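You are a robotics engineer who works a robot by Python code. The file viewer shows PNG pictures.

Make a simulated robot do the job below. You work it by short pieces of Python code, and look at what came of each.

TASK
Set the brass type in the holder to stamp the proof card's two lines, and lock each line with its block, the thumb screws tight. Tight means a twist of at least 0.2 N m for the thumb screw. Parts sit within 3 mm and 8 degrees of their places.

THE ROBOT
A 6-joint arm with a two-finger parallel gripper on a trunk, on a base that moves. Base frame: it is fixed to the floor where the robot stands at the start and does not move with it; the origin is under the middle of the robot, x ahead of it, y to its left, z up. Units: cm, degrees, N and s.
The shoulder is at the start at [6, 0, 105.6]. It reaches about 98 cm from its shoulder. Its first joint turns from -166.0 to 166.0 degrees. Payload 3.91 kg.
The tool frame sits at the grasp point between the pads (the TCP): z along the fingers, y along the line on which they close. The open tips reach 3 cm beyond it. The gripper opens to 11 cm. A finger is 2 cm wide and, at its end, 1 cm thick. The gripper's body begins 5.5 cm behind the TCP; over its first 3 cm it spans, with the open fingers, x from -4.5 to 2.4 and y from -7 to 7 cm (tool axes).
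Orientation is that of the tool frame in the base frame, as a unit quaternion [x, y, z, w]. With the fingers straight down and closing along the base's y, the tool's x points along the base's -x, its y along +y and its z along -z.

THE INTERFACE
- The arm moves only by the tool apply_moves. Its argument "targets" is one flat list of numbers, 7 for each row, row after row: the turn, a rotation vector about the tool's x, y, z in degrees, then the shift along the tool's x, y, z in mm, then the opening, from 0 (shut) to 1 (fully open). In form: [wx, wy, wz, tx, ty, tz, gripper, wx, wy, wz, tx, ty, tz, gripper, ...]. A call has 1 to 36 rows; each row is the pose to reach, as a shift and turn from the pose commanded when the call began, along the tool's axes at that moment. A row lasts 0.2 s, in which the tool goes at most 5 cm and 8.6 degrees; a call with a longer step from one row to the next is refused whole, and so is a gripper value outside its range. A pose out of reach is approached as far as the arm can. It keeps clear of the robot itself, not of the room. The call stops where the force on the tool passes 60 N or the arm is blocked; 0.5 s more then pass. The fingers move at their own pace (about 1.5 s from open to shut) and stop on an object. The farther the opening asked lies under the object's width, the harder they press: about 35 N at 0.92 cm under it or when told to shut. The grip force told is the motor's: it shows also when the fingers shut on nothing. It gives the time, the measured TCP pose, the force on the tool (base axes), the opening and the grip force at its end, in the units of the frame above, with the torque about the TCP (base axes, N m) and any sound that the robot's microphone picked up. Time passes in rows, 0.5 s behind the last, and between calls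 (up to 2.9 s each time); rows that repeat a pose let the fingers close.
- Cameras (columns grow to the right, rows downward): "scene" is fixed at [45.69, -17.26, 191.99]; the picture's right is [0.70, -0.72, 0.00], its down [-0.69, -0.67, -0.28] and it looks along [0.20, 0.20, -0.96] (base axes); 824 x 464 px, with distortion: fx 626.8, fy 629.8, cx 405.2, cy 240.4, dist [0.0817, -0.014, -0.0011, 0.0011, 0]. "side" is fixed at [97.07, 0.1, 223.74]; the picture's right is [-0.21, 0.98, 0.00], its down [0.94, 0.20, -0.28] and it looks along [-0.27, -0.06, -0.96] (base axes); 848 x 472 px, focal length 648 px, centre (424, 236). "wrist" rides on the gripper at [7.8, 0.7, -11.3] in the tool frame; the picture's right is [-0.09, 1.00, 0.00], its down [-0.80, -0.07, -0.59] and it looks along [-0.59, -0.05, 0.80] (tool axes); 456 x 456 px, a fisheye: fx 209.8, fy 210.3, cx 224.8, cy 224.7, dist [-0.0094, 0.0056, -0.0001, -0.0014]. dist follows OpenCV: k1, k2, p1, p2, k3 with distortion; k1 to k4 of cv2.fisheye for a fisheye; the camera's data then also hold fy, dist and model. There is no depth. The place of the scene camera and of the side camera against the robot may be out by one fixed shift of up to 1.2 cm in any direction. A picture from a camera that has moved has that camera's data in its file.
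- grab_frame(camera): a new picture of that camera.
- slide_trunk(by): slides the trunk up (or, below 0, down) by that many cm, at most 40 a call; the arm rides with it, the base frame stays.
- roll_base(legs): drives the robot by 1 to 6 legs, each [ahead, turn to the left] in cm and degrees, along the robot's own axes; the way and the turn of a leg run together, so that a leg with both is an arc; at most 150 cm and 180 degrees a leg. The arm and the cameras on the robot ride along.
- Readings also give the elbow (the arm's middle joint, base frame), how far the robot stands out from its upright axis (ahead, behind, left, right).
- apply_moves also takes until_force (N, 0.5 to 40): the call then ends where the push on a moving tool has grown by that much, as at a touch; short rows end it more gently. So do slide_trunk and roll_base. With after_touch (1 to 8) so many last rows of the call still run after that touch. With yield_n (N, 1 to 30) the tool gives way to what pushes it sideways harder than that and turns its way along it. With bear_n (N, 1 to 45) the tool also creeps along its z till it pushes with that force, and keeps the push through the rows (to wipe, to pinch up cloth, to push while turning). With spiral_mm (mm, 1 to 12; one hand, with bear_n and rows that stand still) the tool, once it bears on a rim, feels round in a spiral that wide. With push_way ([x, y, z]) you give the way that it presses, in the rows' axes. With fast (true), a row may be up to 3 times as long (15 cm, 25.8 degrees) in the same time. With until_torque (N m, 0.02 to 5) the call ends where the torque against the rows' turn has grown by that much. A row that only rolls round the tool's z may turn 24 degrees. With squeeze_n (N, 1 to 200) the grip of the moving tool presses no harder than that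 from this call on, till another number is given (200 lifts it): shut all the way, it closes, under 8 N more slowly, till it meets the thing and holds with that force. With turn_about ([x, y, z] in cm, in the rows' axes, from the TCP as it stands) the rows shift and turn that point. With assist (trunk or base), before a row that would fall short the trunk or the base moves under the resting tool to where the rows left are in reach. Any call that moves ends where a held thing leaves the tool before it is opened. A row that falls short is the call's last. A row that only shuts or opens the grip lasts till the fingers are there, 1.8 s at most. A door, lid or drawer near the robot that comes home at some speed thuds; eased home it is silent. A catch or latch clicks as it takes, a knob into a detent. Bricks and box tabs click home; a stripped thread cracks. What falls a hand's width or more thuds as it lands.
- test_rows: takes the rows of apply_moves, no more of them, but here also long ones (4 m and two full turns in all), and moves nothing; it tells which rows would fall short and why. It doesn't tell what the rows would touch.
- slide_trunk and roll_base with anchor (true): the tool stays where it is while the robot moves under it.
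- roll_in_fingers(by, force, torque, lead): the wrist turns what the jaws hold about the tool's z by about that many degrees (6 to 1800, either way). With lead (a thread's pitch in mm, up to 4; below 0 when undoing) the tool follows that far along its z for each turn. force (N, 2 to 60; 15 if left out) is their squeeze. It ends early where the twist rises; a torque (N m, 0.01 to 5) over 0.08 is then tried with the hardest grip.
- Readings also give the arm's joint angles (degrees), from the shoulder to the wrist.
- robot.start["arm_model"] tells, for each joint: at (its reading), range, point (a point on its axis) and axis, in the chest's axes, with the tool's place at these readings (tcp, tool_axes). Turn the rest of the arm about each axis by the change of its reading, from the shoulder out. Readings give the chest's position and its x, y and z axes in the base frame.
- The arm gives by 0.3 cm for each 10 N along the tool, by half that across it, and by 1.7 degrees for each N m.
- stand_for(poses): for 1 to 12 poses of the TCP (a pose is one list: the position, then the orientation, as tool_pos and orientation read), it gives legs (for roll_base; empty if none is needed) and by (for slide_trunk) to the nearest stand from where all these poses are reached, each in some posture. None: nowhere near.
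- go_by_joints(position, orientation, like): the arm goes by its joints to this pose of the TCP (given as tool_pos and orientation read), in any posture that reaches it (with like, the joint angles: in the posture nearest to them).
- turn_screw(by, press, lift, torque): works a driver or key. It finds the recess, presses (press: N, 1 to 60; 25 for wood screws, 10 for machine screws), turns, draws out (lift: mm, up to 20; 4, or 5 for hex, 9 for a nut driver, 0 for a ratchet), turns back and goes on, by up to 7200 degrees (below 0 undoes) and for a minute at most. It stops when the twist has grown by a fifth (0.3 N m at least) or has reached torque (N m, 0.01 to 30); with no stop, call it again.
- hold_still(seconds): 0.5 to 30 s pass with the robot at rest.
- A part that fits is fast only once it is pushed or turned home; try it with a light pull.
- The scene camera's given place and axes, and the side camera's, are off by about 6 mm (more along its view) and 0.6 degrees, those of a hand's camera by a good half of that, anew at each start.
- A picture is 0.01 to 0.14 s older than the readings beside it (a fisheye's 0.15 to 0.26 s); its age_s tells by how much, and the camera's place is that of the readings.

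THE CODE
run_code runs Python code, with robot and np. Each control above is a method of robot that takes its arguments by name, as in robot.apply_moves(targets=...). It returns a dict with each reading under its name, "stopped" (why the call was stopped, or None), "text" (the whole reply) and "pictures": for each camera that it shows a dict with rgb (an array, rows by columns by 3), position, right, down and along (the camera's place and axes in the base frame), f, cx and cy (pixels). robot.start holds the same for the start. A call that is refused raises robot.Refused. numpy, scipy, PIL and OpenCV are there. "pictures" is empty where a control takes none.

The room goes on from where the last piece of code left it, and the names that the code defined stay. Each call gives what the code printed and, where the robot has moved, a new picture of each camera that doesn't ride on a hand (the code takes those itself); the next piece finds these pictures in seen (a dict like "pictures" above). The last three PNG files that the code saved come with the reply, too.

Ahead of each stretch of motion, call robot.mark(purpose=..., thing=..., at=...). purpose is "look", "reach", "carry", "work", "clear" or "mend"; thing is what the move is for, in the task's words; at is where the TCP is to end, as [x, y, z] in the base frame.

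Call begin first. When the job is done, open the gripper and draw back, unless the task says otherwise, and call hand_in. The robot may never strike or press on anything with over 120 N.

Request:
begin()

```text
The code runs in /workdir/runs/start0.
time: 0.0
tool_pos: [33.08, -34.65, 110.98]
orientation: [0.0, 1.0, 0.0, 0.0]
force: [0.3, -0.9, 0.3]
ft_torque: [0.01, -0.01, -0.02]
opening: 10.97
grip_force: 0.0
joint angles: [51.9, 7.8, 0.0, 108.9, 0.0, 63.3, -51.9]
elbow: [11.85, -7.13, 144.59]
trunk travel left (down, up): [-48.1, 12.9]
robot x, y, heading: [0.14, 0.3, -0.4]
stands out: [38.7, 26.0, 26.3, 41.5]
chest position: [-0.02, 0.0, 105.53]
chest axes: [[1.0, 0.0, 0.0], [0.0, 1.0, 0.0], [0.0, 0.0, 1.0]]
at 0 s; pictures: scene, side
```

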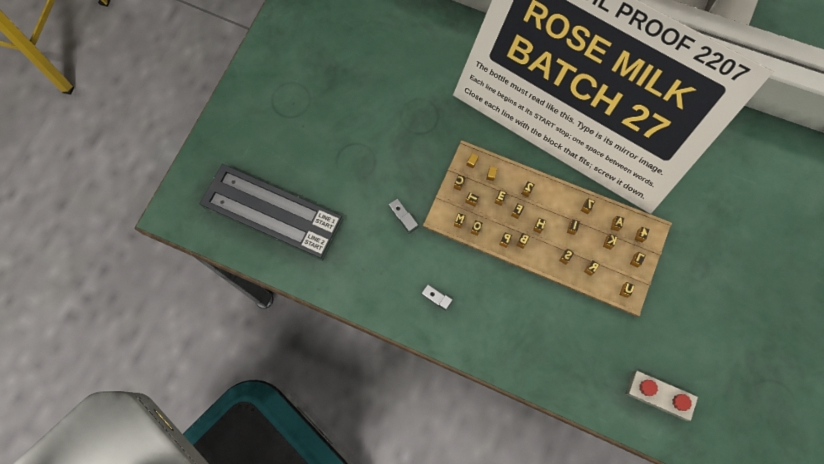

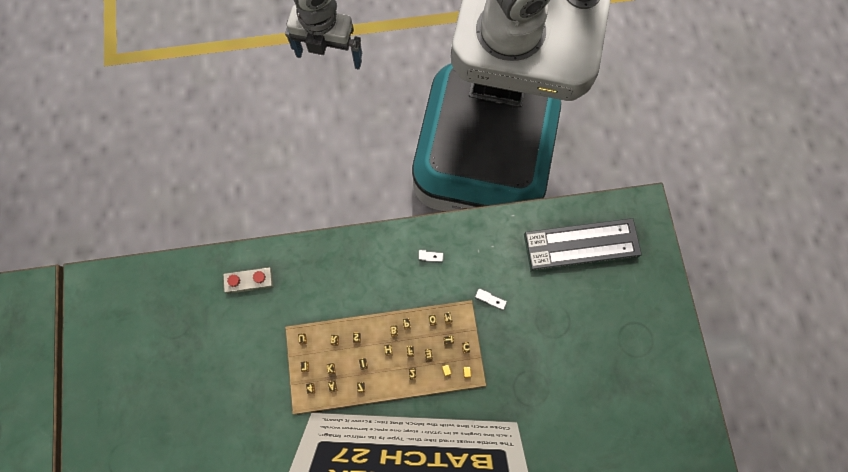

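```python
import cv2, os, json
from PIL import Image
print(os.getcwd())
st=robot.start
for k,v in st.items():
    if k!='pictures': print(k, ':', v)
for c,p in st['pictures'].items():
    print(c,{k:(v if k!='rgb' else v.shape) for k,v in p.items()})
def save(name,img): Image.fromarray(np.ascontiguousarray(img)).save(name)
def crop(img,x0,y0,x1,y1,s): return cv2.resize(img[y0:y1,x0:x1],None,fx=s,fy=s,interpolation=cv2.INTER_CUBIC)
S=st['pictures']['scene']['rgb']; D=st['pictures']['side']['rgb']
save('a.png',crop(S,410,120,690,330,5))
save('b.png',crop(D,275,290,495,425,6)[::-1,::-1])
save('c.png',crop(S,190,150,470,320,5))
```

```text
/workdir/runs/start0
stopped : None
text : time: 0.0
tool_pos: [33.08, -34.65, 110.98]
orientation: [0.0, 1.0, 0.0, 0.0]
force: [0.3, -0.9, 0.3]
ft_torque: [0.01, -0.01, -0.02]
opening: 10.97
grip_force: 0.0
joint angles: [51.9, 7.8, 0.0, 108.9, 0.0, 63.3, -51.9]
elbow: [11.85, -7.13, 144.59]
trunk travel left (down, up): [-48.1, 12.9]
robot x, y, heading: [0.14, 0.3, -0.4]
stands out: [38.7, 26.0, 26.3, 41.5]
chest position: [-0.02, 0.0, 105.53]
chest axes: [[1.0, 0.0, 0.0], [0.0, 1.0, 0.0], [0.0, 0.0, 1.0]]
time : 0.0
tool_pos : [33.08, -34.65, 110.98]
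orientation : [0.0, 1.0, 0.0, 0.0]
force : [0.3, -0.9, 0.3]
ft_torque : [0.01, -0.01, -0.02]
opening : 10.97
grip_force : 0.0
joint angles : [51.9, 7.8, 0.0, 108.9, 0.0, 63.3, -51.9]
elbow : [11.85, -7.13, 144.59]
trunk travel left (down, up) : [-48.1, 12.9]
robot x, y, heading : [0.14, 0.3, -0.4]
stands out : [38.7, 26.0, 26.3, 41.5]
chest position : [-0.02, 0.0, 105.53]
chest axes : [[1.0, 0.0, 0.0], [0.0, 1.0, 0.0], [0.0, 0.0, 1.0]]
arm_model : {'at': [51.88, 7.78, 0.0, 108.94, 0.0, 63.28, -51.88], 'range': [[-164.0, 164.0], [-84.0, 118.0], [0.0, 0.0], [2.0, 147.0], [-164.0, 164.0], [-115.0, 115.0], [-172.0, 172.0]], 'point': [[6.0, 0.0, -15.98], [6.0, 0.0, 0.02], [7.0, -1.28, 11.91], [11.65, -7.21, 39.14], [19.23, -16.86, 37.19], [33.1, -34.54, 25.87], [33.1, -34.54, 18.87]], 'axis': [[0.0, 0.0, -1.0], [0.7868, 0.6172, 0.0], [0.0, 0.0, 0.0], [0.7868, 0.6172, 0.0], [0.5513, -0.7027, -0.4497], [0.7867, 0.6173, 0.0], [0.0, 0.0, -1.0]], 'slides': [False, False, False, False, False, False, False], 'tcp': [33.1, -34.55, 5.37], 'tool_axes': [[-1.0, 0.0, 0.0], [0.0, 1.0, 0.0], [0.0, 0.0, -1.0]]}
scene {'position': array([ 45.69, -17.26, 191.99]), 'right': array([ 0.6981, -0.716 ,  0.    ]), 'down': array([-0.6871, -0.67  , -0.2812]), 'along': array([ 0.2013,  0.1963, -0.9596]), 'f': 626.8, 'cx': 405.2, 'cy': 240.4, 'fy': 629.8, 'dist': array([ 0.0817, -0.014 , -0.0011,  0.0011,  0.    ]), 'model': 'radial', 'age_s': 0.086, 'rgb': (464, 824, 3)}
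wrist {'position': array([ 25.16, -33.81, 122.28]), 'right': array([8.780e-02, 9.961e-01, 1.000e-04]), 'down': array([ 0.8007, -0.0707,  0.5949]), 'along': array([ 0.5926, -0.0522, -0.8038]), 'f': 209.8, 'cx': 224.8, 'cy': 224.7, 'fy': 210.3, 'dist': array([-0.0094,  0.0056, -0.0001, -0.0014]), 'model': 'fisheye', 'age_s': 0.236, 'rgb': (456, 456, 3)}
side {'position': array([9.7070e+01, 1.0000e-01, 2.2374e+02]), 'right': array([-0.2101,  0.9777,  0.    ]), 'down': array([ 0.9396,  0.202 , -0.2762]), 'along': array([-0.27  , -0.058 , -0.9611]), 'f': 648.4, 'cx': 424.0, 'cy': 236.0, 'age_s': 0.093, 'rgb': (472, 848, 3)}
at 0 s; pictures: a.png, b.png, c.png
```

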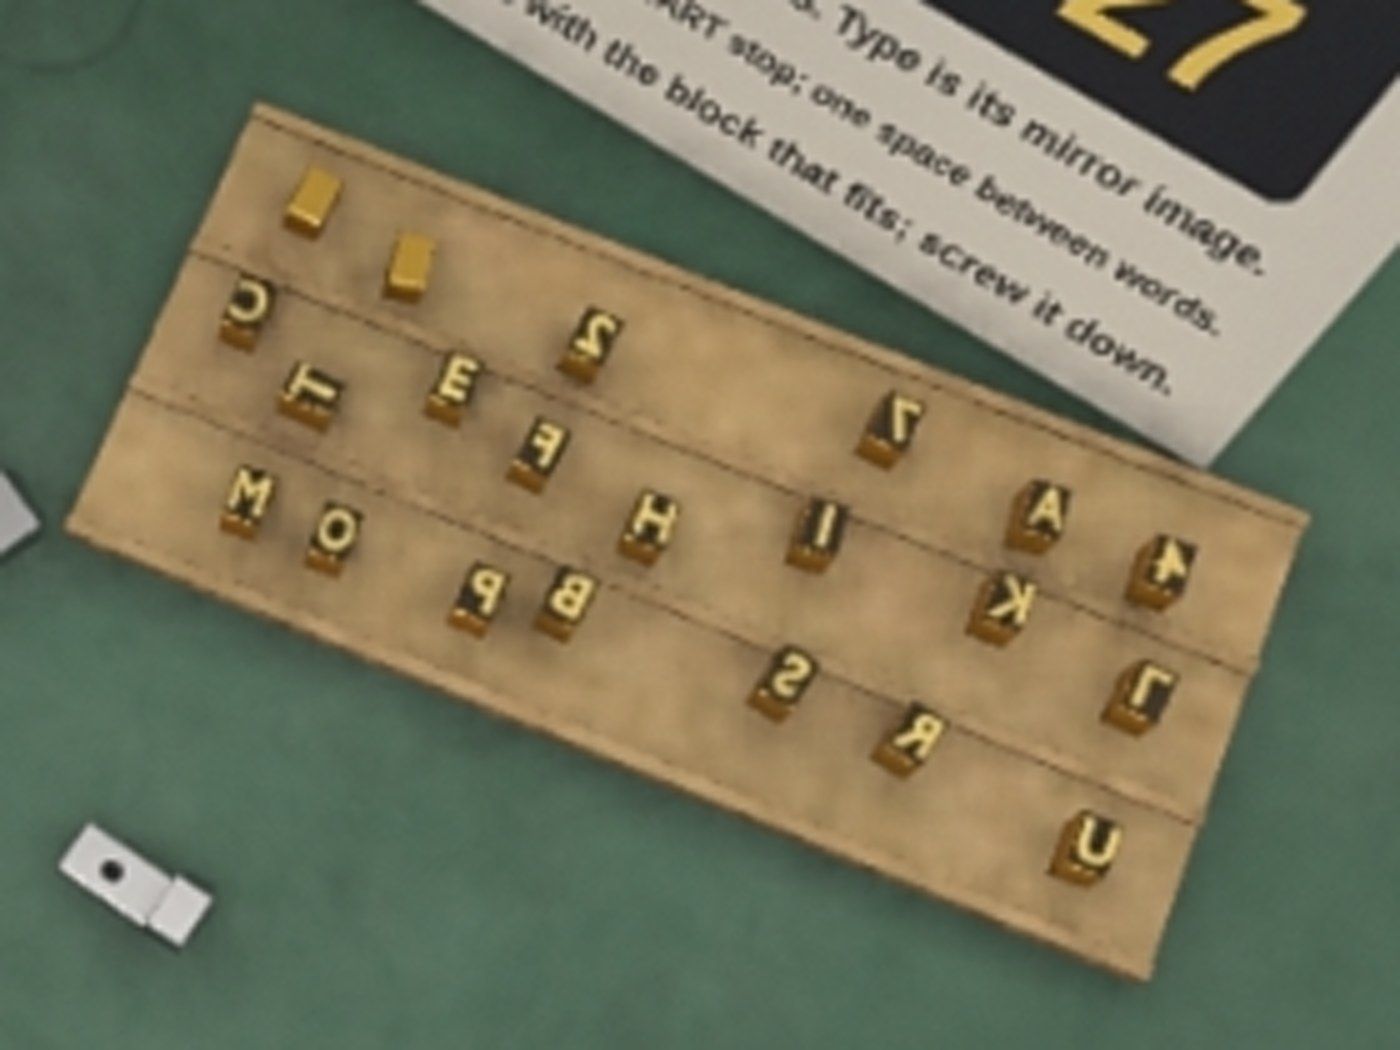

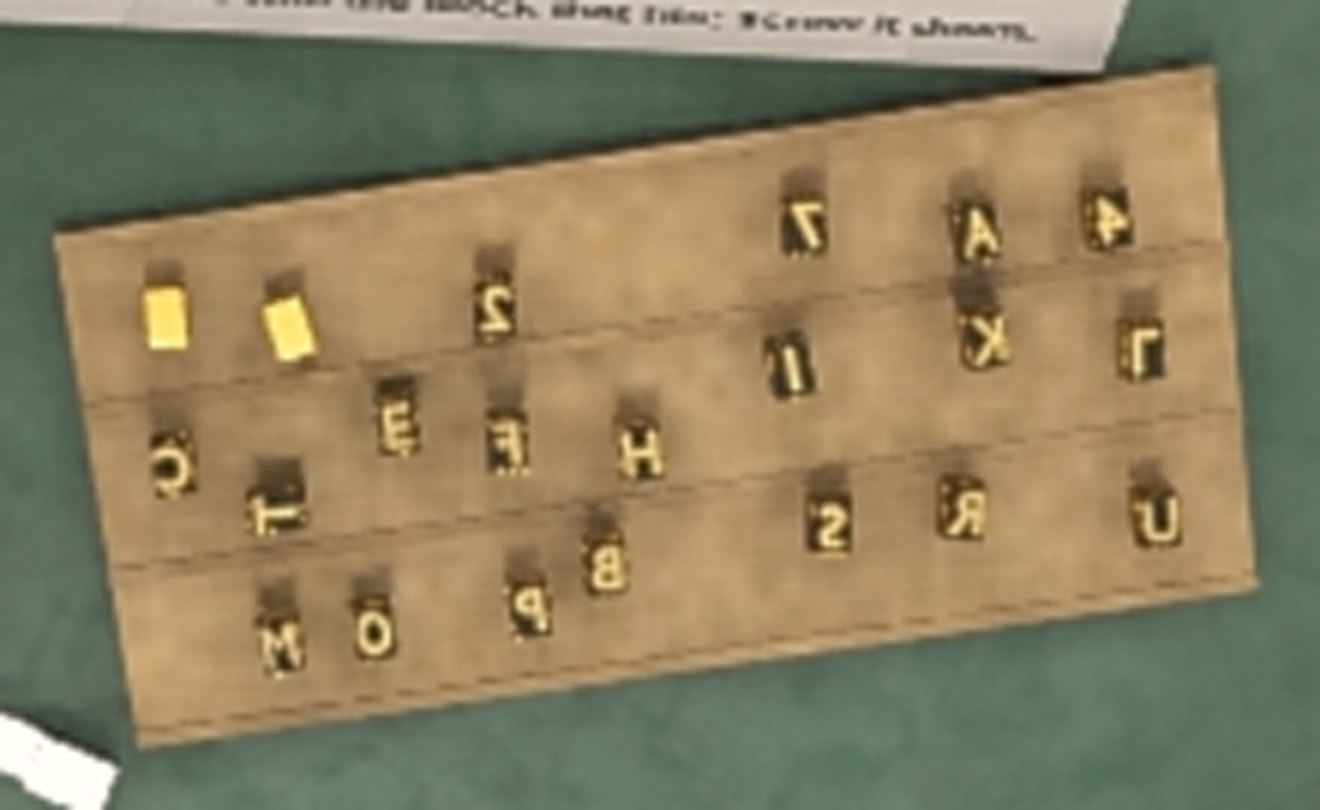

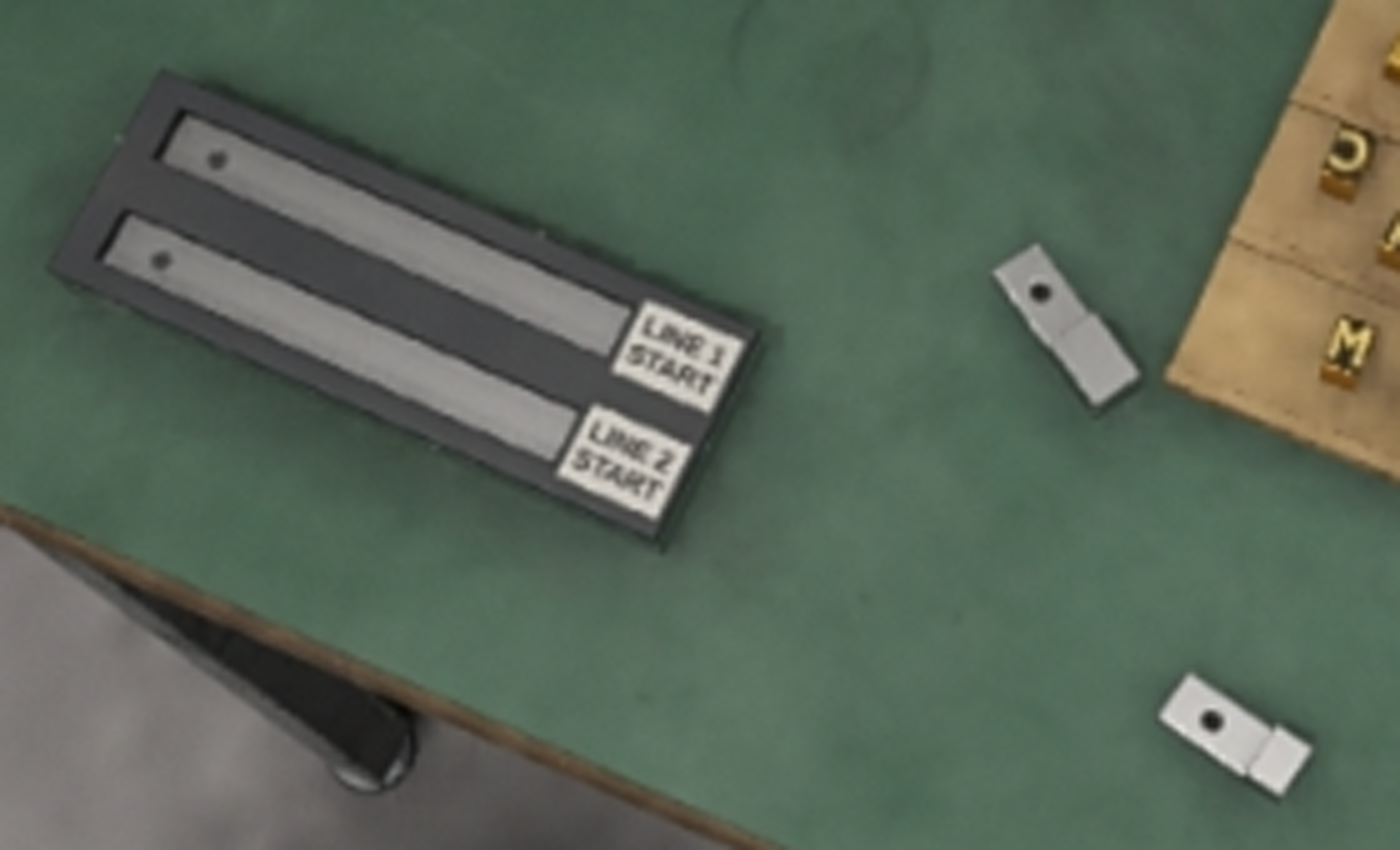

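```python
from scipy.spatial.transform import Rotation as Rot
from scipy.optimize import least_squares
def grab(cam,n=1):
    ims=[]
    for i in range(n):
        r=robot.grab_frame(camera=cam); p=r['pictures'][cam]; ims.append(p['rgb'].astype(np.float32))
    p=dict(p); p['avg']=np.mean(ims,0); p['rgb']=np.clip(p['avg']+.5,0,255).astype(np.uint8); p['_r']={k:v for k,v in r.items() if k!='pictures'}
    return p
def camR(p):
    M=np.array([p['right'],p['down'],p['along']],float); u,s,vt=np.linalg.svd(M); return u@vt
def proj(p,X):
    X=np.atleast_2d(np.array(X,float)); c=(X-p['position'])@camR(p).T
    fx=p['f']; fy=p.get('fy',fx); m=p.get('model')
    if m=='fisheye':
        r=np.hypot(c[:,0],c[:,1]); th=np.arctan2(r,c[:,2]); k=p['dist']
        td=th*(1+k[0]*th**2+k[1]*th**4+k[2]*th**6+k[3]*th**8); s=td/np.maximum(r,1e-9)
        x=c[:,0]*s;y=c[:,1]*s
    else:
        x=c[:,0]/c[:,2];y=c[:,1]/c[:,2]
        if m=='radial':
            k1,k2,p1,p2,k3=p['dist']; r2=x*x+y*y; g=1+k1*r2+k2*r2**2+k3*r2**3
            x,y=x*g+2*p1*x*y+p2*(r2+2*x*x), y*g+p1*(r2+2*y*y)+2*p2*x*y
    return np.c_[fx*x+p['cx'],fy*y+p['cy']]
def rays(p,uv):
    uv=np.atleast_2d(np.array(uv,float)); fx=p['f']; fy=p.get('fy',fx); m=p.get('model')
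    x=(uv[:,0]-p['cx'])/fx;y=(uv[:,1]-p['cy'])/fy
    if m=='fisheye':
        td=np.hypot(x,y); th=td.copy(); k=p['dist']
        for i in range(20): th=td/(1+k[0]*th**2+k[1]*th**4+k[2]*th**6+k[3]*th**8)
        s=np.sin(th)/np.maximum(td,1e-9); c=np.c_[x*s,y*s,np.cos(th)]
    else:
        if m=='radial':
            q=cv2.undistortPoints(np.c_[x,y].reshape(-1,1,2),np.eye(3),np.array(p['dist'],float)).reshape(-1,2); x,y=q[:,0],q[:,1]
        c=np.c_[x,y,np.ones_like(x)]
    d=c@camR(p); return d/np.linalg.norm(d,axis=1)[:,None]
def onz(p,uv,z):
    d=rays(p,uv); t=(z-p['position'][2])/d[:,2]; return p['position']+d*t[:,None]
def tri(obs):
    A=np.zeros((3,3));b=np.zeros(3);L=[]
    for p,uv in obs:
        d=rays(p,uv)[0];M=np.eye(3)-np.outer(d,d);A+=M;b+=M@p['position'];L.append((M,p['position']))
    X=np.linalg.solve(A,b); return X,[float(np.linalg.norm(M@(X-o))) for M,o in L]
sc0=grab('scene',8); sd0=grab('side',8); wr0=grab('wrist',4)
print(sc0['_r']['time'],wr0['_r']['time'])
save('a.png',crop(sc0['rgb'],440,0,790,220,4))
save('b.png',crop(sd0['rgb'],405,205,655,320,6))
save('c.png',crop(wr0['rgb'],0,0,456,456,2))
```

```text
Traceback (most recent call last):
  File "code2", line 45, in <module>
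    print(sc0['_r']['time'],wr0['_r']['time'])
          ~~~~~~~~~^^^^^^^^
KeyError: 'time'
at 0 s; pictures: none, as the robot has not moved
```

```python
print(sc0['_r'])
save('a.png',crop(sc0['rgb'],440,0,790,220,4))
save('b.png',crop(sd0['rgb'],405,205,655,320,6))
save('c.png',crop(wr0['rgb'],0,0,456,456,2))
```

```text
{'stopped': None, 'text': 'taken', 'taken': ''}
at 0 s; pictures: a.png, b.png, c.png
```

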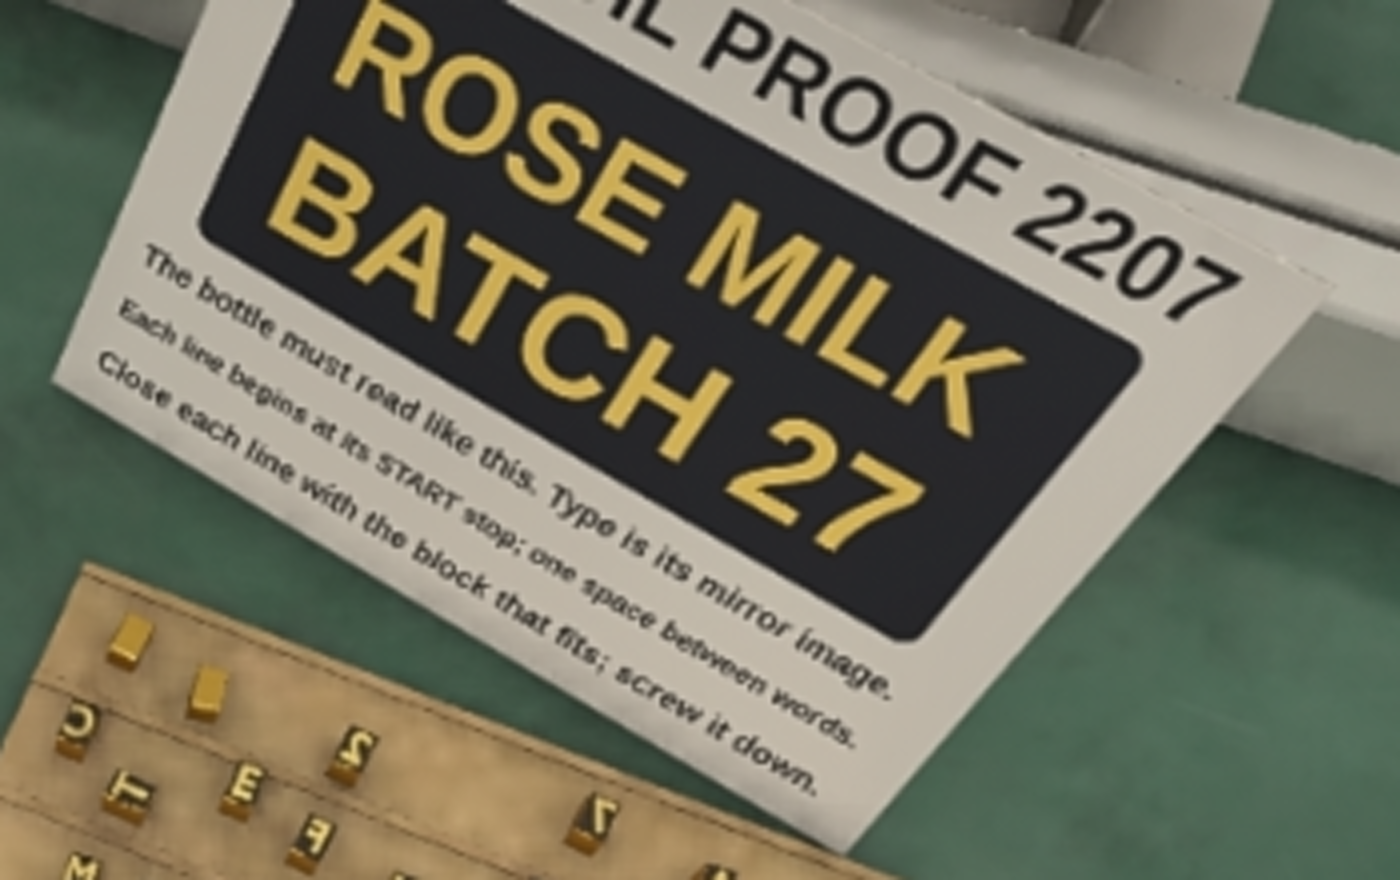

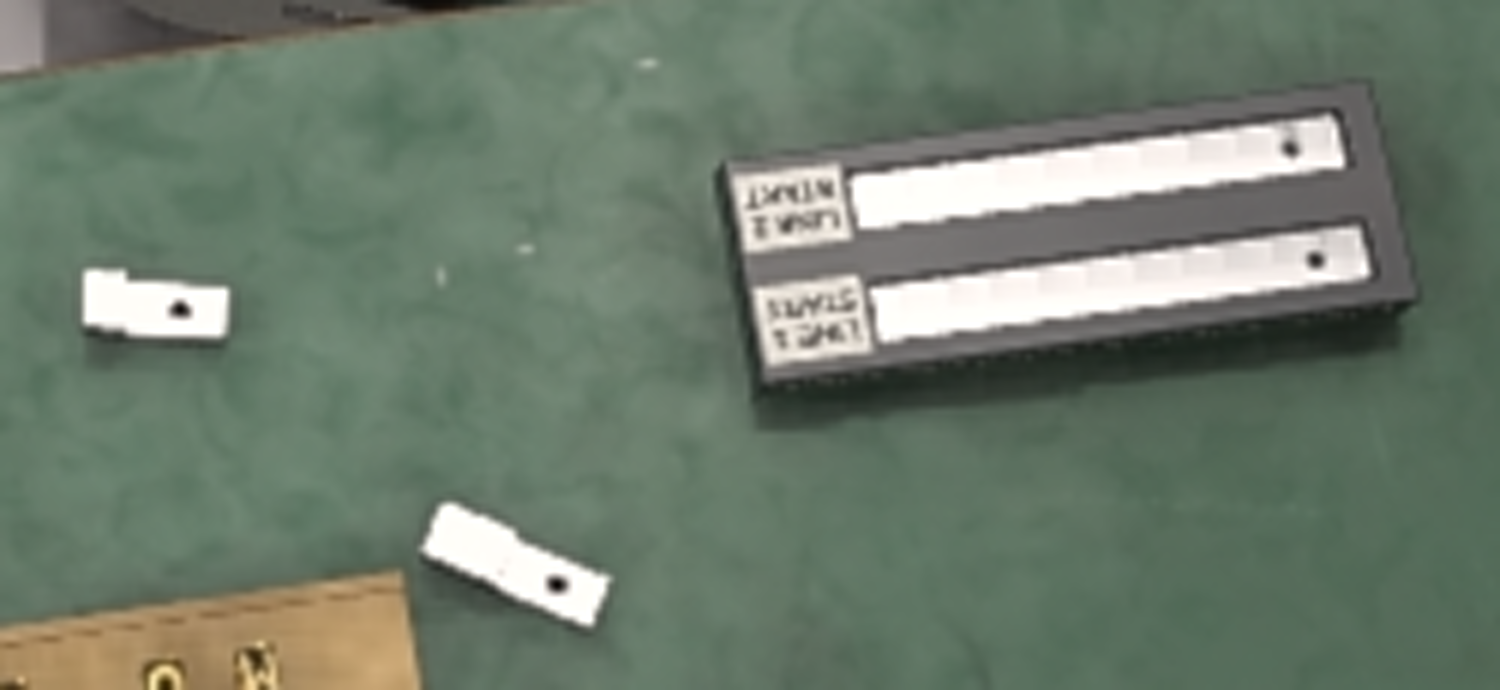

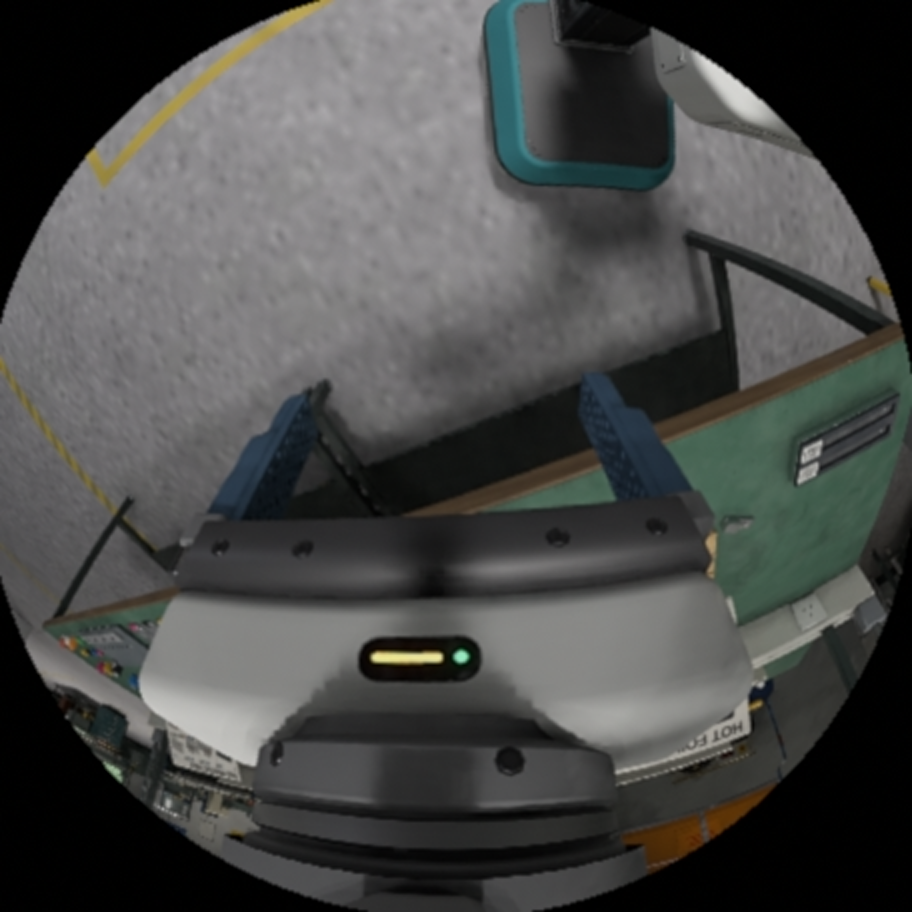

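```python
def cs(X,Y): return (190+X/5,150+Y/5)      # scene crop holder
def cd(X,Y): return (405+X/6,205+Y/6)      # side crop holder
def ts(X,Y): return (410+X/5,120+Y/5)
def td(X,Y): return (495-X/6,425-Y/6)
pts={'hole1':(cs(217,160),cd(1316,260)),'hole2':(cs(161,260),cd(1291,147)),
'H_farL':(cs(165,70),cd(1420,298)),'H_nearL':(cs(47,266),cd(1368,80)),'H_farR':(cs(762,330),cd(762,382)),'H_nearR':(cs(660,540),cd(724,162)),
'l1_farR':(cs(632,306),cd(879,343)),'l1_nearR':(cs(608,358),cd(870,289)),'l2_farR':(cs(578,411),cd(858,230)),'l2_nearR':(cs(552,462),cd(849,175)),
'longhole':(cs(1040,292),cd(557,583)),'shorthole':(cs(1212,720),cd(180,309)),
'tray_farL':(ts(257,102),td(55,236)),'tray_nearL':(ts(66,524),td(138,748)),'tray_farR':(ts(1310,517),td(1214,66)),'tray_nearR':(ts(1148,978),td(1258,588)),
'sp1':(ts(313,196),td(165,318)),'sp2':(ts(411,260),td(289,328)),'H':(ts(654,520),td(641,450)),'U':(ts(1097,842),td(1158,518)),'M':(ts(249,494),td(281,647)),'4':(ts(1168,562),td(1108,220)),
'scrA':((649,387),(259,277.5)),'scrB':((682.5,402.5),(234,280.5))}
P0={}
for k,(a,b) in pts.items():
    X,e=tri([(sc0,a),(sd0,b)]);P0[k]=X;print(k,X.round(2),np.round(e,2))
save('a.png',crop(sc0['rgb'],615,355,715,435,10))
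save('b.png',crop(sd0['rgb'],210,255,290,305,12))
```

```text
hole1 [53.45 33.73 89.  ] [1.03 1.03]
hole2 [49.61 32.19 89.38] [1.07 1.07]
H_farL [54.33 37.29 89.66] [1.1 1.1]
H_nearL [46.73 34.47 89.96] [1.04 1.04]
H_farR [62.27 15.01 90.55] [0.88 0.88]
H_nearR [54.7  12.24 90.64] [0.99 0.99]
l1_farR [59.85 18.94 89.99] [0.82 0.82]
l1_nearR [57.98 18.27 89.89] [0.89 0.89]
l2_farR [55.96 17.52 90.08] [0.85 0.85]
l2_nearR [54.09 16.82 90.24] [0.89 0.89]
longhole [70.35  9.49 88.8 ] [0.75 0.75]
shorthole [63.53 -5.36 89.49] [0.65 0.65]
tray_farL [87.64 10.31 88.43] [0.63 0.63]
tray_nearL [71.16  4.13 89.29] [0.69 0.69]
tray_farR [101.1 -26.3  88.8] [0.3 0.3]
tray_nearR [ 84.6  -32.19  89.58] [0.25 0.25]
sp1 [85.84  6.09 89.78] [0.61 0.61]
sp2 [86.39  1.94 89.95] [0.59 0.59]
H [ 84.9  -10.46  90.53] [0.48 0.48]
U [ 86.35 -27.97  91.12] [0.35 0.35]
M [7.590e+01 2.000e-02 9.088e+01] [0.61 0.61]
4 [ 95.52 -23.77  90.87] [0.31 0.31]
scrA [ 76.02 -39.67  91.91] [0.18 0.18]
scrB [ 77.72 -44.57  91.92] [0.19 0.19]
at 0 s; pictures: a.png, b.png
```

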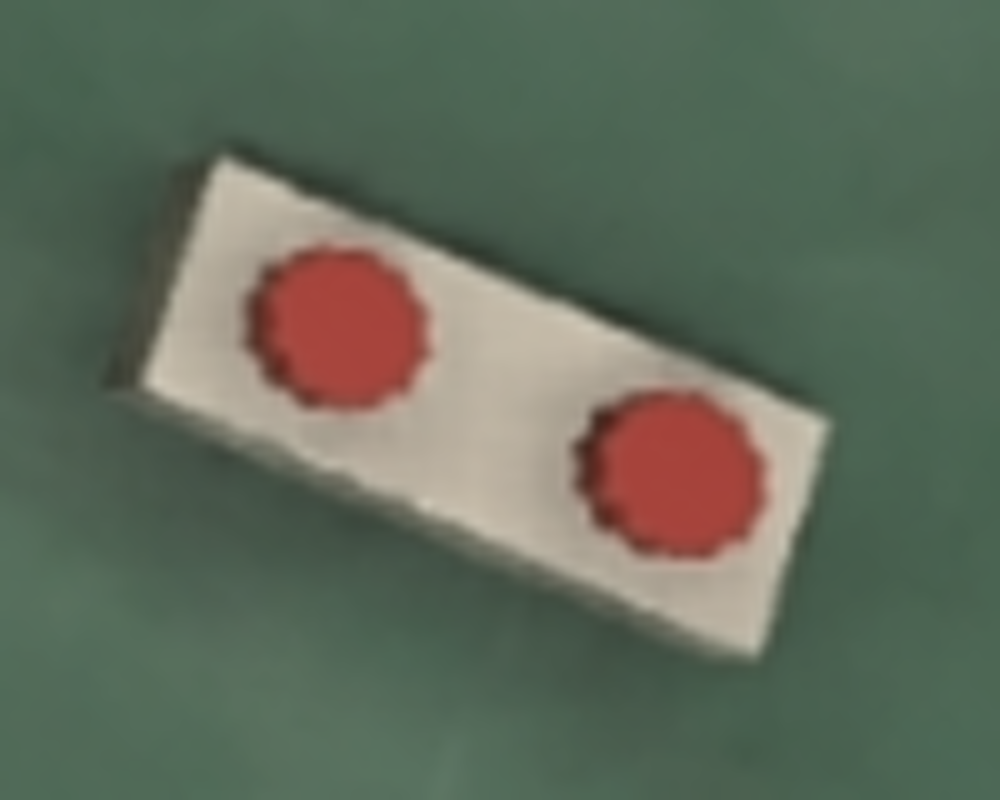

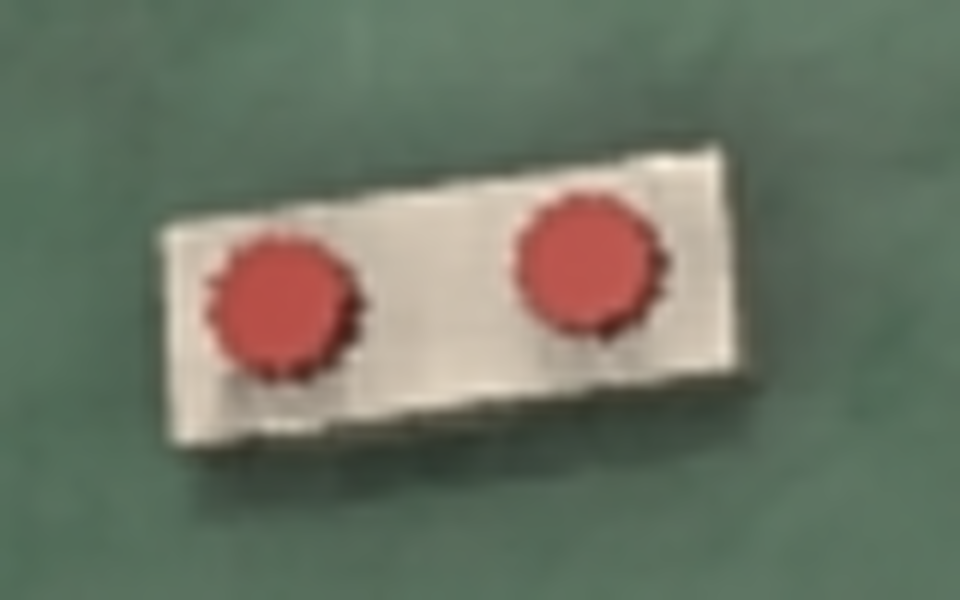

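```python
TH=np.radians(19.7)
def T2B(a,b,th=None):
    th=TH if th is None else th
    return np.array([a*np.cos(th)-b*np.sin(th),a*np.sin(th)+b*np.cos(th)])
def B2T(x,y,th=None):
    th=TH if th is None else th
    return np.array([x*np.cos(th)+y*np.sin(th),-x*np.sin(th)+y*np.cos(th)])
def ortho(p,a0,a1,b0,b1,z,res,grid=None,key='avg',gain=1.0,off=0.5):
    # picture: up = far (a), left = +b
    aa=a1-(np.arange(int(round((a1-a0)*res)))+.5)/res; bb=b1-(np.arange(int(round((b1-b0)*res)))+.5)/res
    B,A=np.meshgrid(bb,aa); xy=T2B(A.ravel(),B.ravel())
    uv=proj(p,np.c_[xy[0],xy[1],np.full(A.size,z)])-off
    im=cv2.remap(p.get(key,p['rgb']).astype(np.float32),uv[:,0].reshape(A.shape).astype(np.float32),uv[:,1].reshape(A.shape).astype(np.float32),cv2.INTER_CUBIC)
    im=np.clip(im*gain,0,255).astype(np.uint8)
    if grid:
        for a in np.arange(np.ceil(a0/grid)*grid,a1,grid):
            y=int((a1-a)*res); cv2.line(im,(0,y),(12,y),(255,0,0),1); cv2.putText(im,'%g'%a,(14,y+4),0,.4,(255,255,0),1)
        for b in np.arange(np.ceil(b0/grid)*grid,b1,grid):
            x=int((b1-b)*res); cv2.line(im,(x,0),(x,12),(255,0,0),1); cv2.putText(im,'%g'%b,(x-10,24),0,.4,(255,255,0),1)
    return im
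save('a.png',ortho(sc0,40,110,-80,30,89.5,13,5))
save('b.png',ortho(sd0,-20,110,-110,40,89.5,8,10))
for nm,p,uv,z in [('foot scene',sc0,(266,303),2),('foot L wrist',wr0,(344,118),3),('foot R wrist',wr0,(163,192),3),('shelf1',wr0,(360,165),15),('shelf2',wr0,(190,232),15),
   ('chestFR',sd0,(453,66),88),('chestFL',sd0,(585,96),88),('baseF',sd0,(480,200),30),('baseFR',sd0,(416,180),30)]:
    X=onz(p,uv,z)[0]; print(nm,X.round(1),B2T(*X[:2]).round(1))
X,e=tri([(sc0,(266,303)),(wr0,(344,118))]);print(X,e,B2T(*X[:2]))
for k,X in P0.items(): print(k,B2T(*X[:2]).round(2))
```

```text
foot scene [41.6 38.2  2. ] [52.1 22. ]
foot L wrist [39.7 37.3  3. ] [49.9 21.7]
foot R wrist [ 83.  -79.6   3. ] [  51.3 -103. ]
shelf1 [66.2 46.  15. ] [77.8 21. ]
shelf2 [108.2 -64.2  15. ] [ 80.2 -96.9]
chestFR [ 16.8 -10.2  88. ] [ 12.4 -15.2]
chestFL [18.  21.4 88. ] [24.1 14. ]
baseF [27.4  3.2 30. ] [26.8 -6.2]
baseFR [ 25. -18.  30.] [ 17.5 -25.4]
[40.85950585 39.57789487 -1.46903726] [0.753232296933103, 0.7532322969331109] [51.80954193 23.48787656]
hole1 [61.69 13.74]
hole2 [57.55 13.58]
H_farL [63.72 16.79]
H_nearL [55.62 16.7 ]
H_farR [63.68 -6.86]
H_nearR [55.62 -6.92]
l1_farR [62.73 -2.35]
l1_nearR [60.74 -2.35]
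l2_farR [58.59 -2.37]
l2_nearR [56.59 -2.4 ]
longhole [ 69.43 -14.78]
shorthole [ 58.   -26.46]
tray_farL [ 85.98 -19.83]
tray_nearL [ 68.39 -20.1 ]
tray_farR [ 86.31 -58.84]
tray_nearR [ 68.8  -58.82]
sp1 [ 82.87 -23.2 ]
sp2 [ 81.99 -27.29]
H [ 76.41 -38.47]
U [ 71.87 -55.44]
M [ 71.46 -25.56]
4 [ 81.92 -54.58]
scrA [ 58.2  -62.98]
scrB [ 58.15 -68.16]
at 0 s; pictures: a.png, b.png
```

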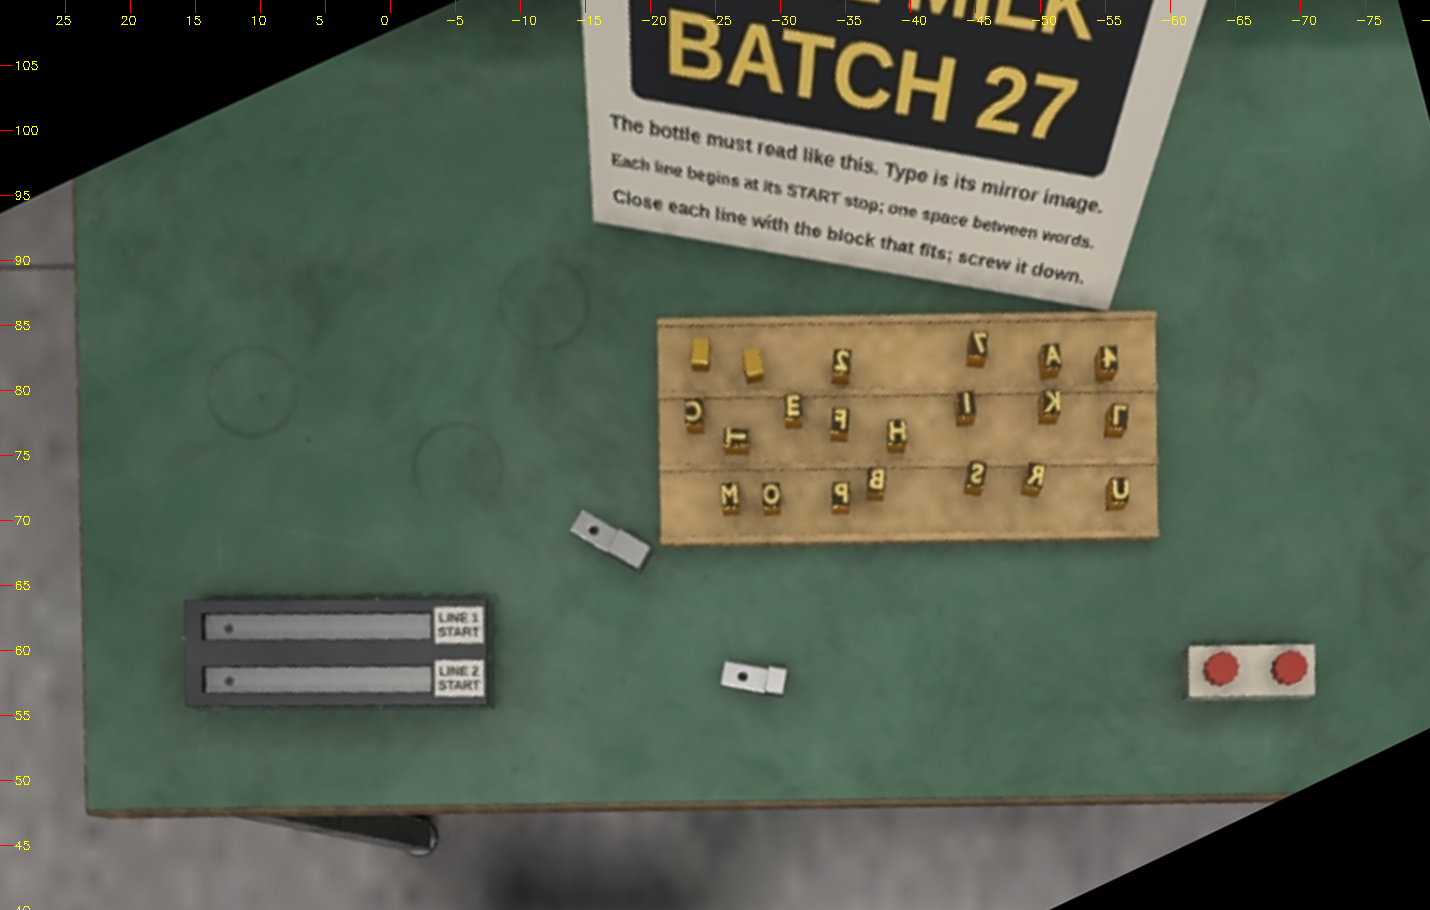

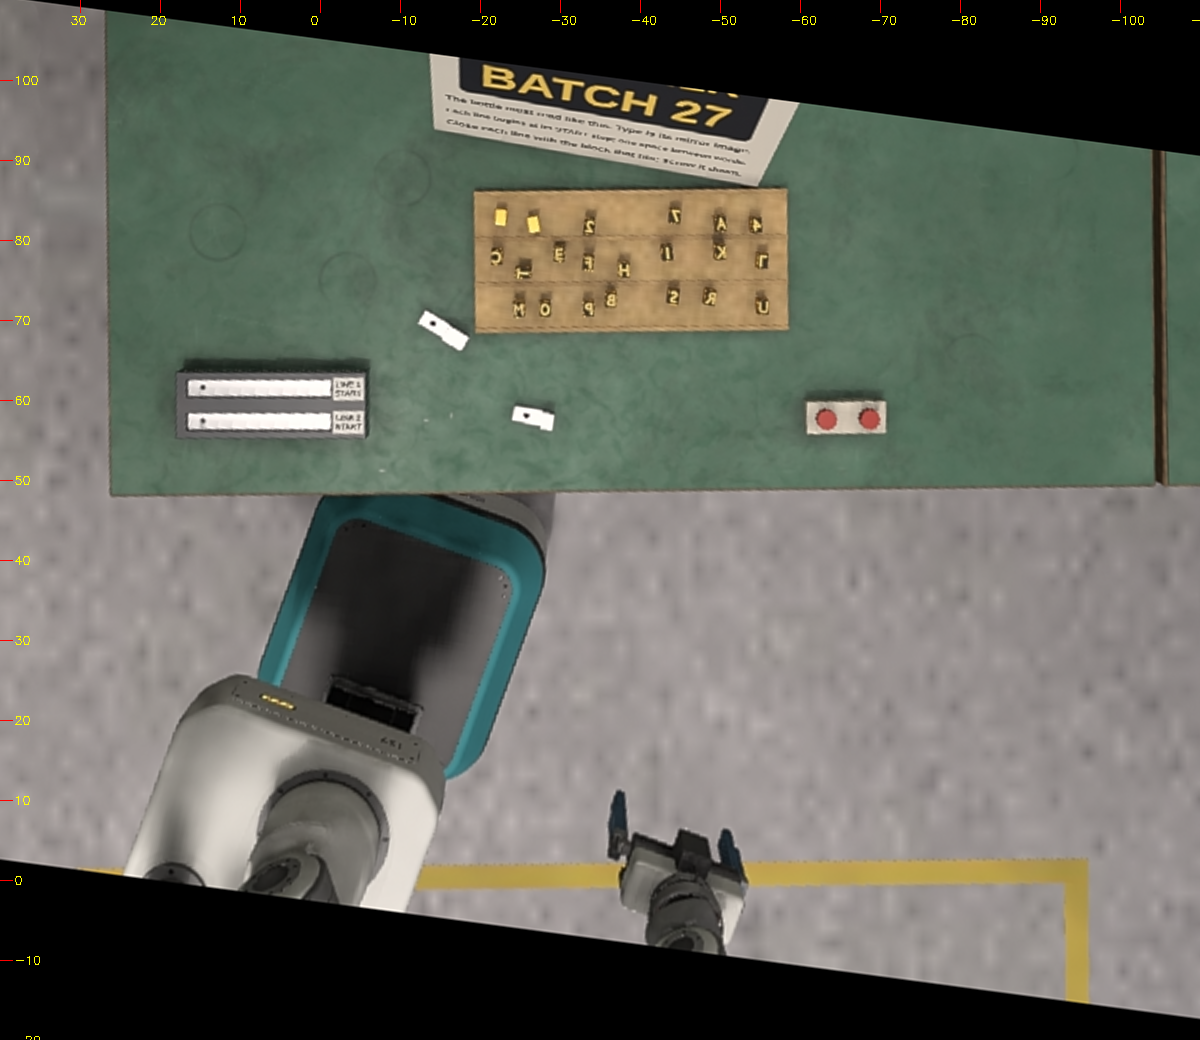

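```python
def Rpsi(psi):
    c,s=np.cos(np.radians(psi)),np.sin(np.radians(psi))
    x=np.array([c,s,0]);z=np.array([0,0,-1.]);return np.c_[x,np.cross(z,x),z]
def quat(psi): return Rot.from_matrix(Rpsi(psi)).as_quat().tolist()
poses=[]
for a,b,z,psi in [(82.2,-50.3,93,110),(82.2,-50.3,101,110),(77.5,-55.5,93,290),(83,-23,93,110),(57.6,13.6,94,110),(57.6,-3,93,110),(58,-68,94,110),(58,-28,92,110)]:
    poses.append([*T2B(a,b).tolist(),z,*quat(psi)])
r=robot.stand_for(poses=poses);print(r['text'])
# card features in both cameras
def o2(X,Y,res,a1,b1,p): 
    xy=T2B(a1-Y/res,b1-X/res); return proj(p,[xy[0],xy[1],89.5])[0]
for nm,s,d in [('bl',(593,221),(434,129)),('br',(1109,309),(758,185)),('B foot',(668,74),(483,88)),('7 foot',(1042,138),(711,128)),('panel br',(1098,176),(744,141))]:
    X,e=tri([(sc0,o2(*s,13,110,30,sc0)),(sd0,o2(*d,8,110,40,sd0))]);print(nm,B2T(*X[:2]).round(1),X[2].round(1),np.round(e,2))
def drive(legs):
    x=y=h=0
    for L,t in legs:
        t=np.radians(t); ch=L if abs(t)<1e-6 else 2*L/t*np.sin(t/2)
        x+=ch*np.cos(h+t/2);y+=ch*np.sin(h+t/2);h+=t
    return x,y,np.degrees(h),B2T(x,y),B2T(x+6*np.cos(h),y+6*np.sin(h))
print(drive([[12.5,-50],[12.5,58]]))
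```

```text
legs: [[0.0, -36.9], [37.5, 0.0], [0.0, 36.9]]
by: 0.0
bl [ 93.9 -14.7] 87.8 [0.66 0.66]
br [ 86.8 -55.3] 88.4 [0.31 0.31]
B foot [ 98.5 -21.7] 98.4 [0.54 0.54]
7 foot [ 93.8 -48.1] 98.7 [0.36 0.36]
panel br [ 92.3 -52.4] 96.8 [0.47 0.47]
(np.float64(22.150611312224214), np.float64(-9.40745864194427), np.float64(8.000000000000005), array([ 17.6829384 , -16.32371126]), array([ 23.55827526, -17.54043503]))
at 0 s; pictures: scene, side
```

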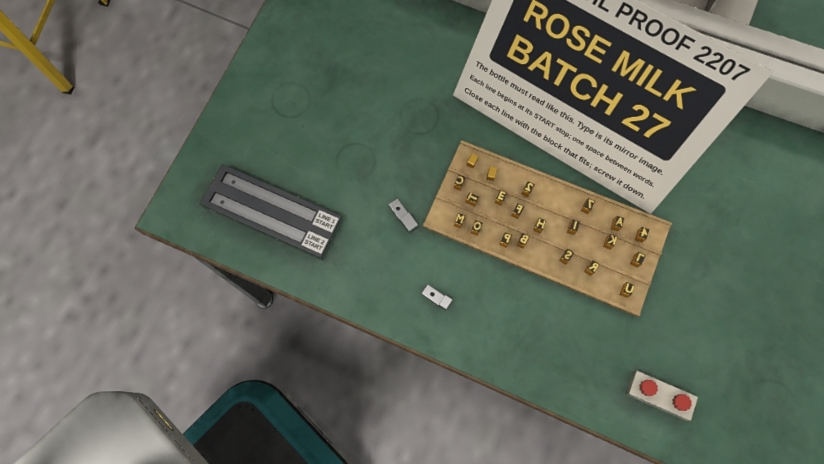

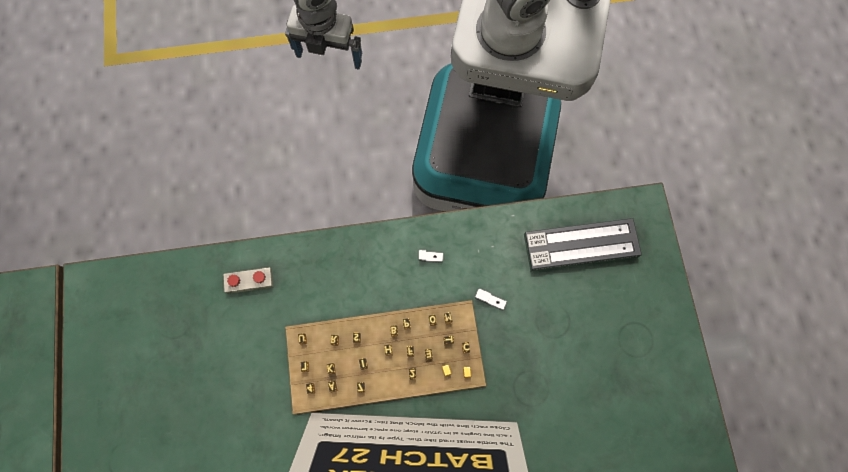

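```python
def relrow(p0,R0,p,R,g):
    rv=Rot.from_matrix(R0.T@R).as_rotvec(degrees=True); t=R0.T@(np.array(p)-p0)*10
    return [*rv.tolist(),*t.tolist(),float(g)]
p0=np.array(st['tool_pos']);R0=Rpsi(180)
for d in (55,60,64,68,72,75):
  for z in (93,103):
    az=np.radians(-20)
    row=relrow(p0,R0,[6+d*np.cos(az),d*np.sin(az),z],Rpsi(110),1)
    print(d,z,robot.test_rows(targets=row)['text'][:300])
for d in (28,33,38):
    row=relrow(p0,R0,[6+d*np.cos(az),d*np.sin(az),92],Rpsi(110),1)
    print(d,robot.test_rows(targets=row)['text'][:300])
```

```text
55 93 every row is in reach
55 103 every row is in reach
60 93 every row is in reach
60 103 every row is in reach
64 93 every row is in reach
64 103 every row is in reach
68 93 every row is in reach
68 103 every row is in reach
72 93 every row is in reach
72 103 every row is in reach
75 93 every row is in reach
75 103 every row is in reach
28 would fall short: row 1 (row 1: joint 3 at its end (1 is at the shoulder); short by 1.2 cm and 3.0 degrees; the last pose is in reach with the trunk moved by -5.0 cm; with assist the robot looks for a place from which the rows are in reach)
33 every row is in reach
38 every row is in reach
at 0 s; pictures: scene, side
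```

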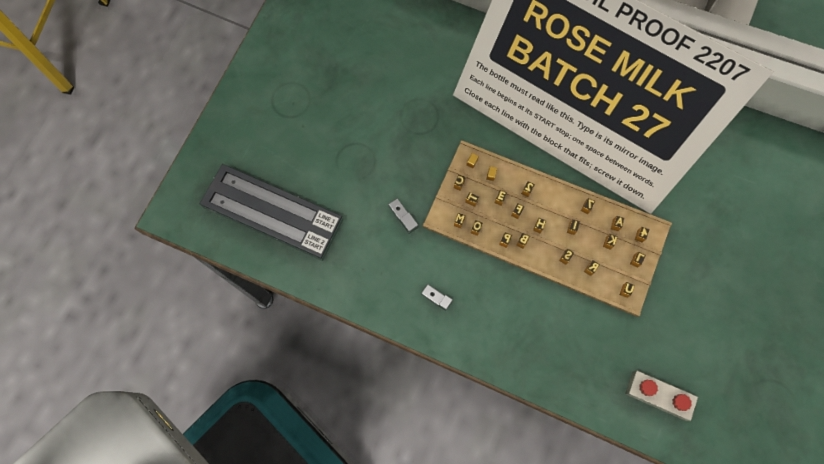

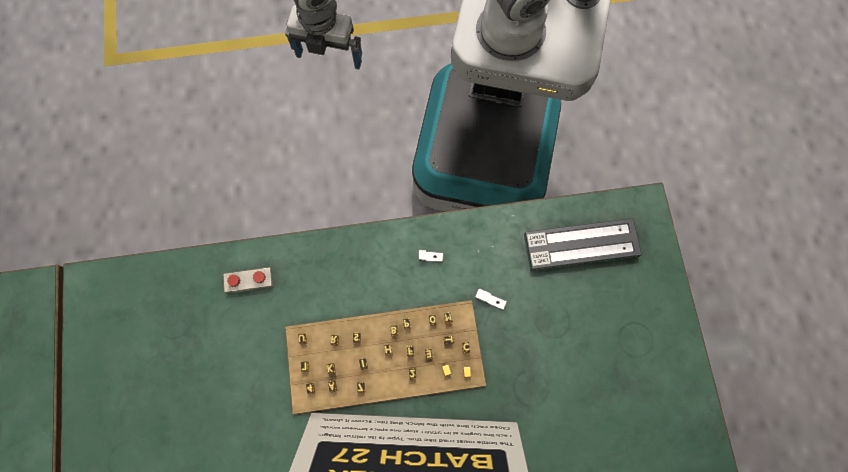

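```python
LOG=[]
def show(r,extra=''):
    LOG.append({k:v for k,v in r.items() if k!='pictures'})
    tp=r['tool_pos'];Rm=Rot.from_quat(r['orientation']).as_matrix()
    print('t %.1f'%r['time'],'ab',B2T(*tp[:2]).round(2),'z',tp[2],'psi %.2f'%(np.degrees(np.arctan2(Rm[1,0],Rm[0,0]))%360),'tilt',np.degrees(B2T(*Rm[:2,2])).round(2),'F',B2T(*r['force'][:2]).round(1),r['force'][2],'T',r['ft_torque'],'op',r['opening'],'gf',r['grip_force'],'stop',r['stopped'],extra)
legs=[[13,-58],[13,64]]
x,y,h,_,_=drive(legs);print(drive(legs))
hh=np.radians(h);tp=np.array([x,y])+np.array([[np.cos(hh),-np.sin(hh)],[np.sin(hh),np.cos(hh)]])@np.array(st['tool_pos'][:2])
robot.mark(purpose='reach',thing='brass type R',at=[float(tp[0]),float(tp[1]),111.0])
r=robot.roll_base(legs=legs);print(r['text']);show(r)
w1=grab('wrist',6);print({k:v for k,v in w1.items() if k not in('rgb','avg')})
save('c.png',crop(w1['rgb'],0,0,456,456,2))
```

```text
(np.float64(21.977048679207932), np.float64(-11.443991599580233), np.float64(5.999999999999996), array([ 16.83302869, -18.18253991]), array([ 22.66232341, -19.60356879]))
time: 5.9
tool_pos: [58.78, -43.83, 111.03]
orientation: [-0.046, 0.999, -0.001, -0.001]
force: [0.1, 0.1, 0.4]
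ft_torque: [0.01, -0.01, 0.01]
opening: 10.97
grip_force: 0.0
joint angles: [51.9, 7.8, 0.0, 108.9, 0.0, 63.4, -51.9]
elbow: [34.87, -18.34, 145.0]
trunk travel left (down, up): [-48.1, 12.9]
robot x, y, heading: [22.71, -12.2, 5.4]
stands out: [38.6, 26.0, 26.3, 41.6]
chest position: [22.58, -12.49, 105.6]
chest axes: [[0.9956, 0.0937, 0.0006], [-0.0937, 0.9956, 0.0007], [-0.0005, -0.0007, 1.0]]
t 5.9 ab [ 40.56 -61.08] z 111.03 psi 185.27 tilt [-0.14 -0.08] F [0.1 0.1] 0.4 T [0.01, -0.01, 0.01] op 10.97 gf 0.0 stop None 
{'position': array([ 50.9 , -43.81, 122.2 ]), 'right': array([-0.0062,  1.    ,  0.0014]), 'down': array([0.8046, 0.0041, 0.5939]), 'along': array([ 0.5939,  0.0048, -0.8046]), 'f': 209.8, 'cx': 224.8, 'cy': 224.7, 'fy': 210.3, 'dist': array([-0.0094,  0.0056, -0.0001, -0.0014]), 'model': 'fisheye', 'age_s': 0.216, '_r': {'stopped': None, 'text': 'taken', 'taken': ''}}
at 6 s; pictures: scene, side, c.png
```

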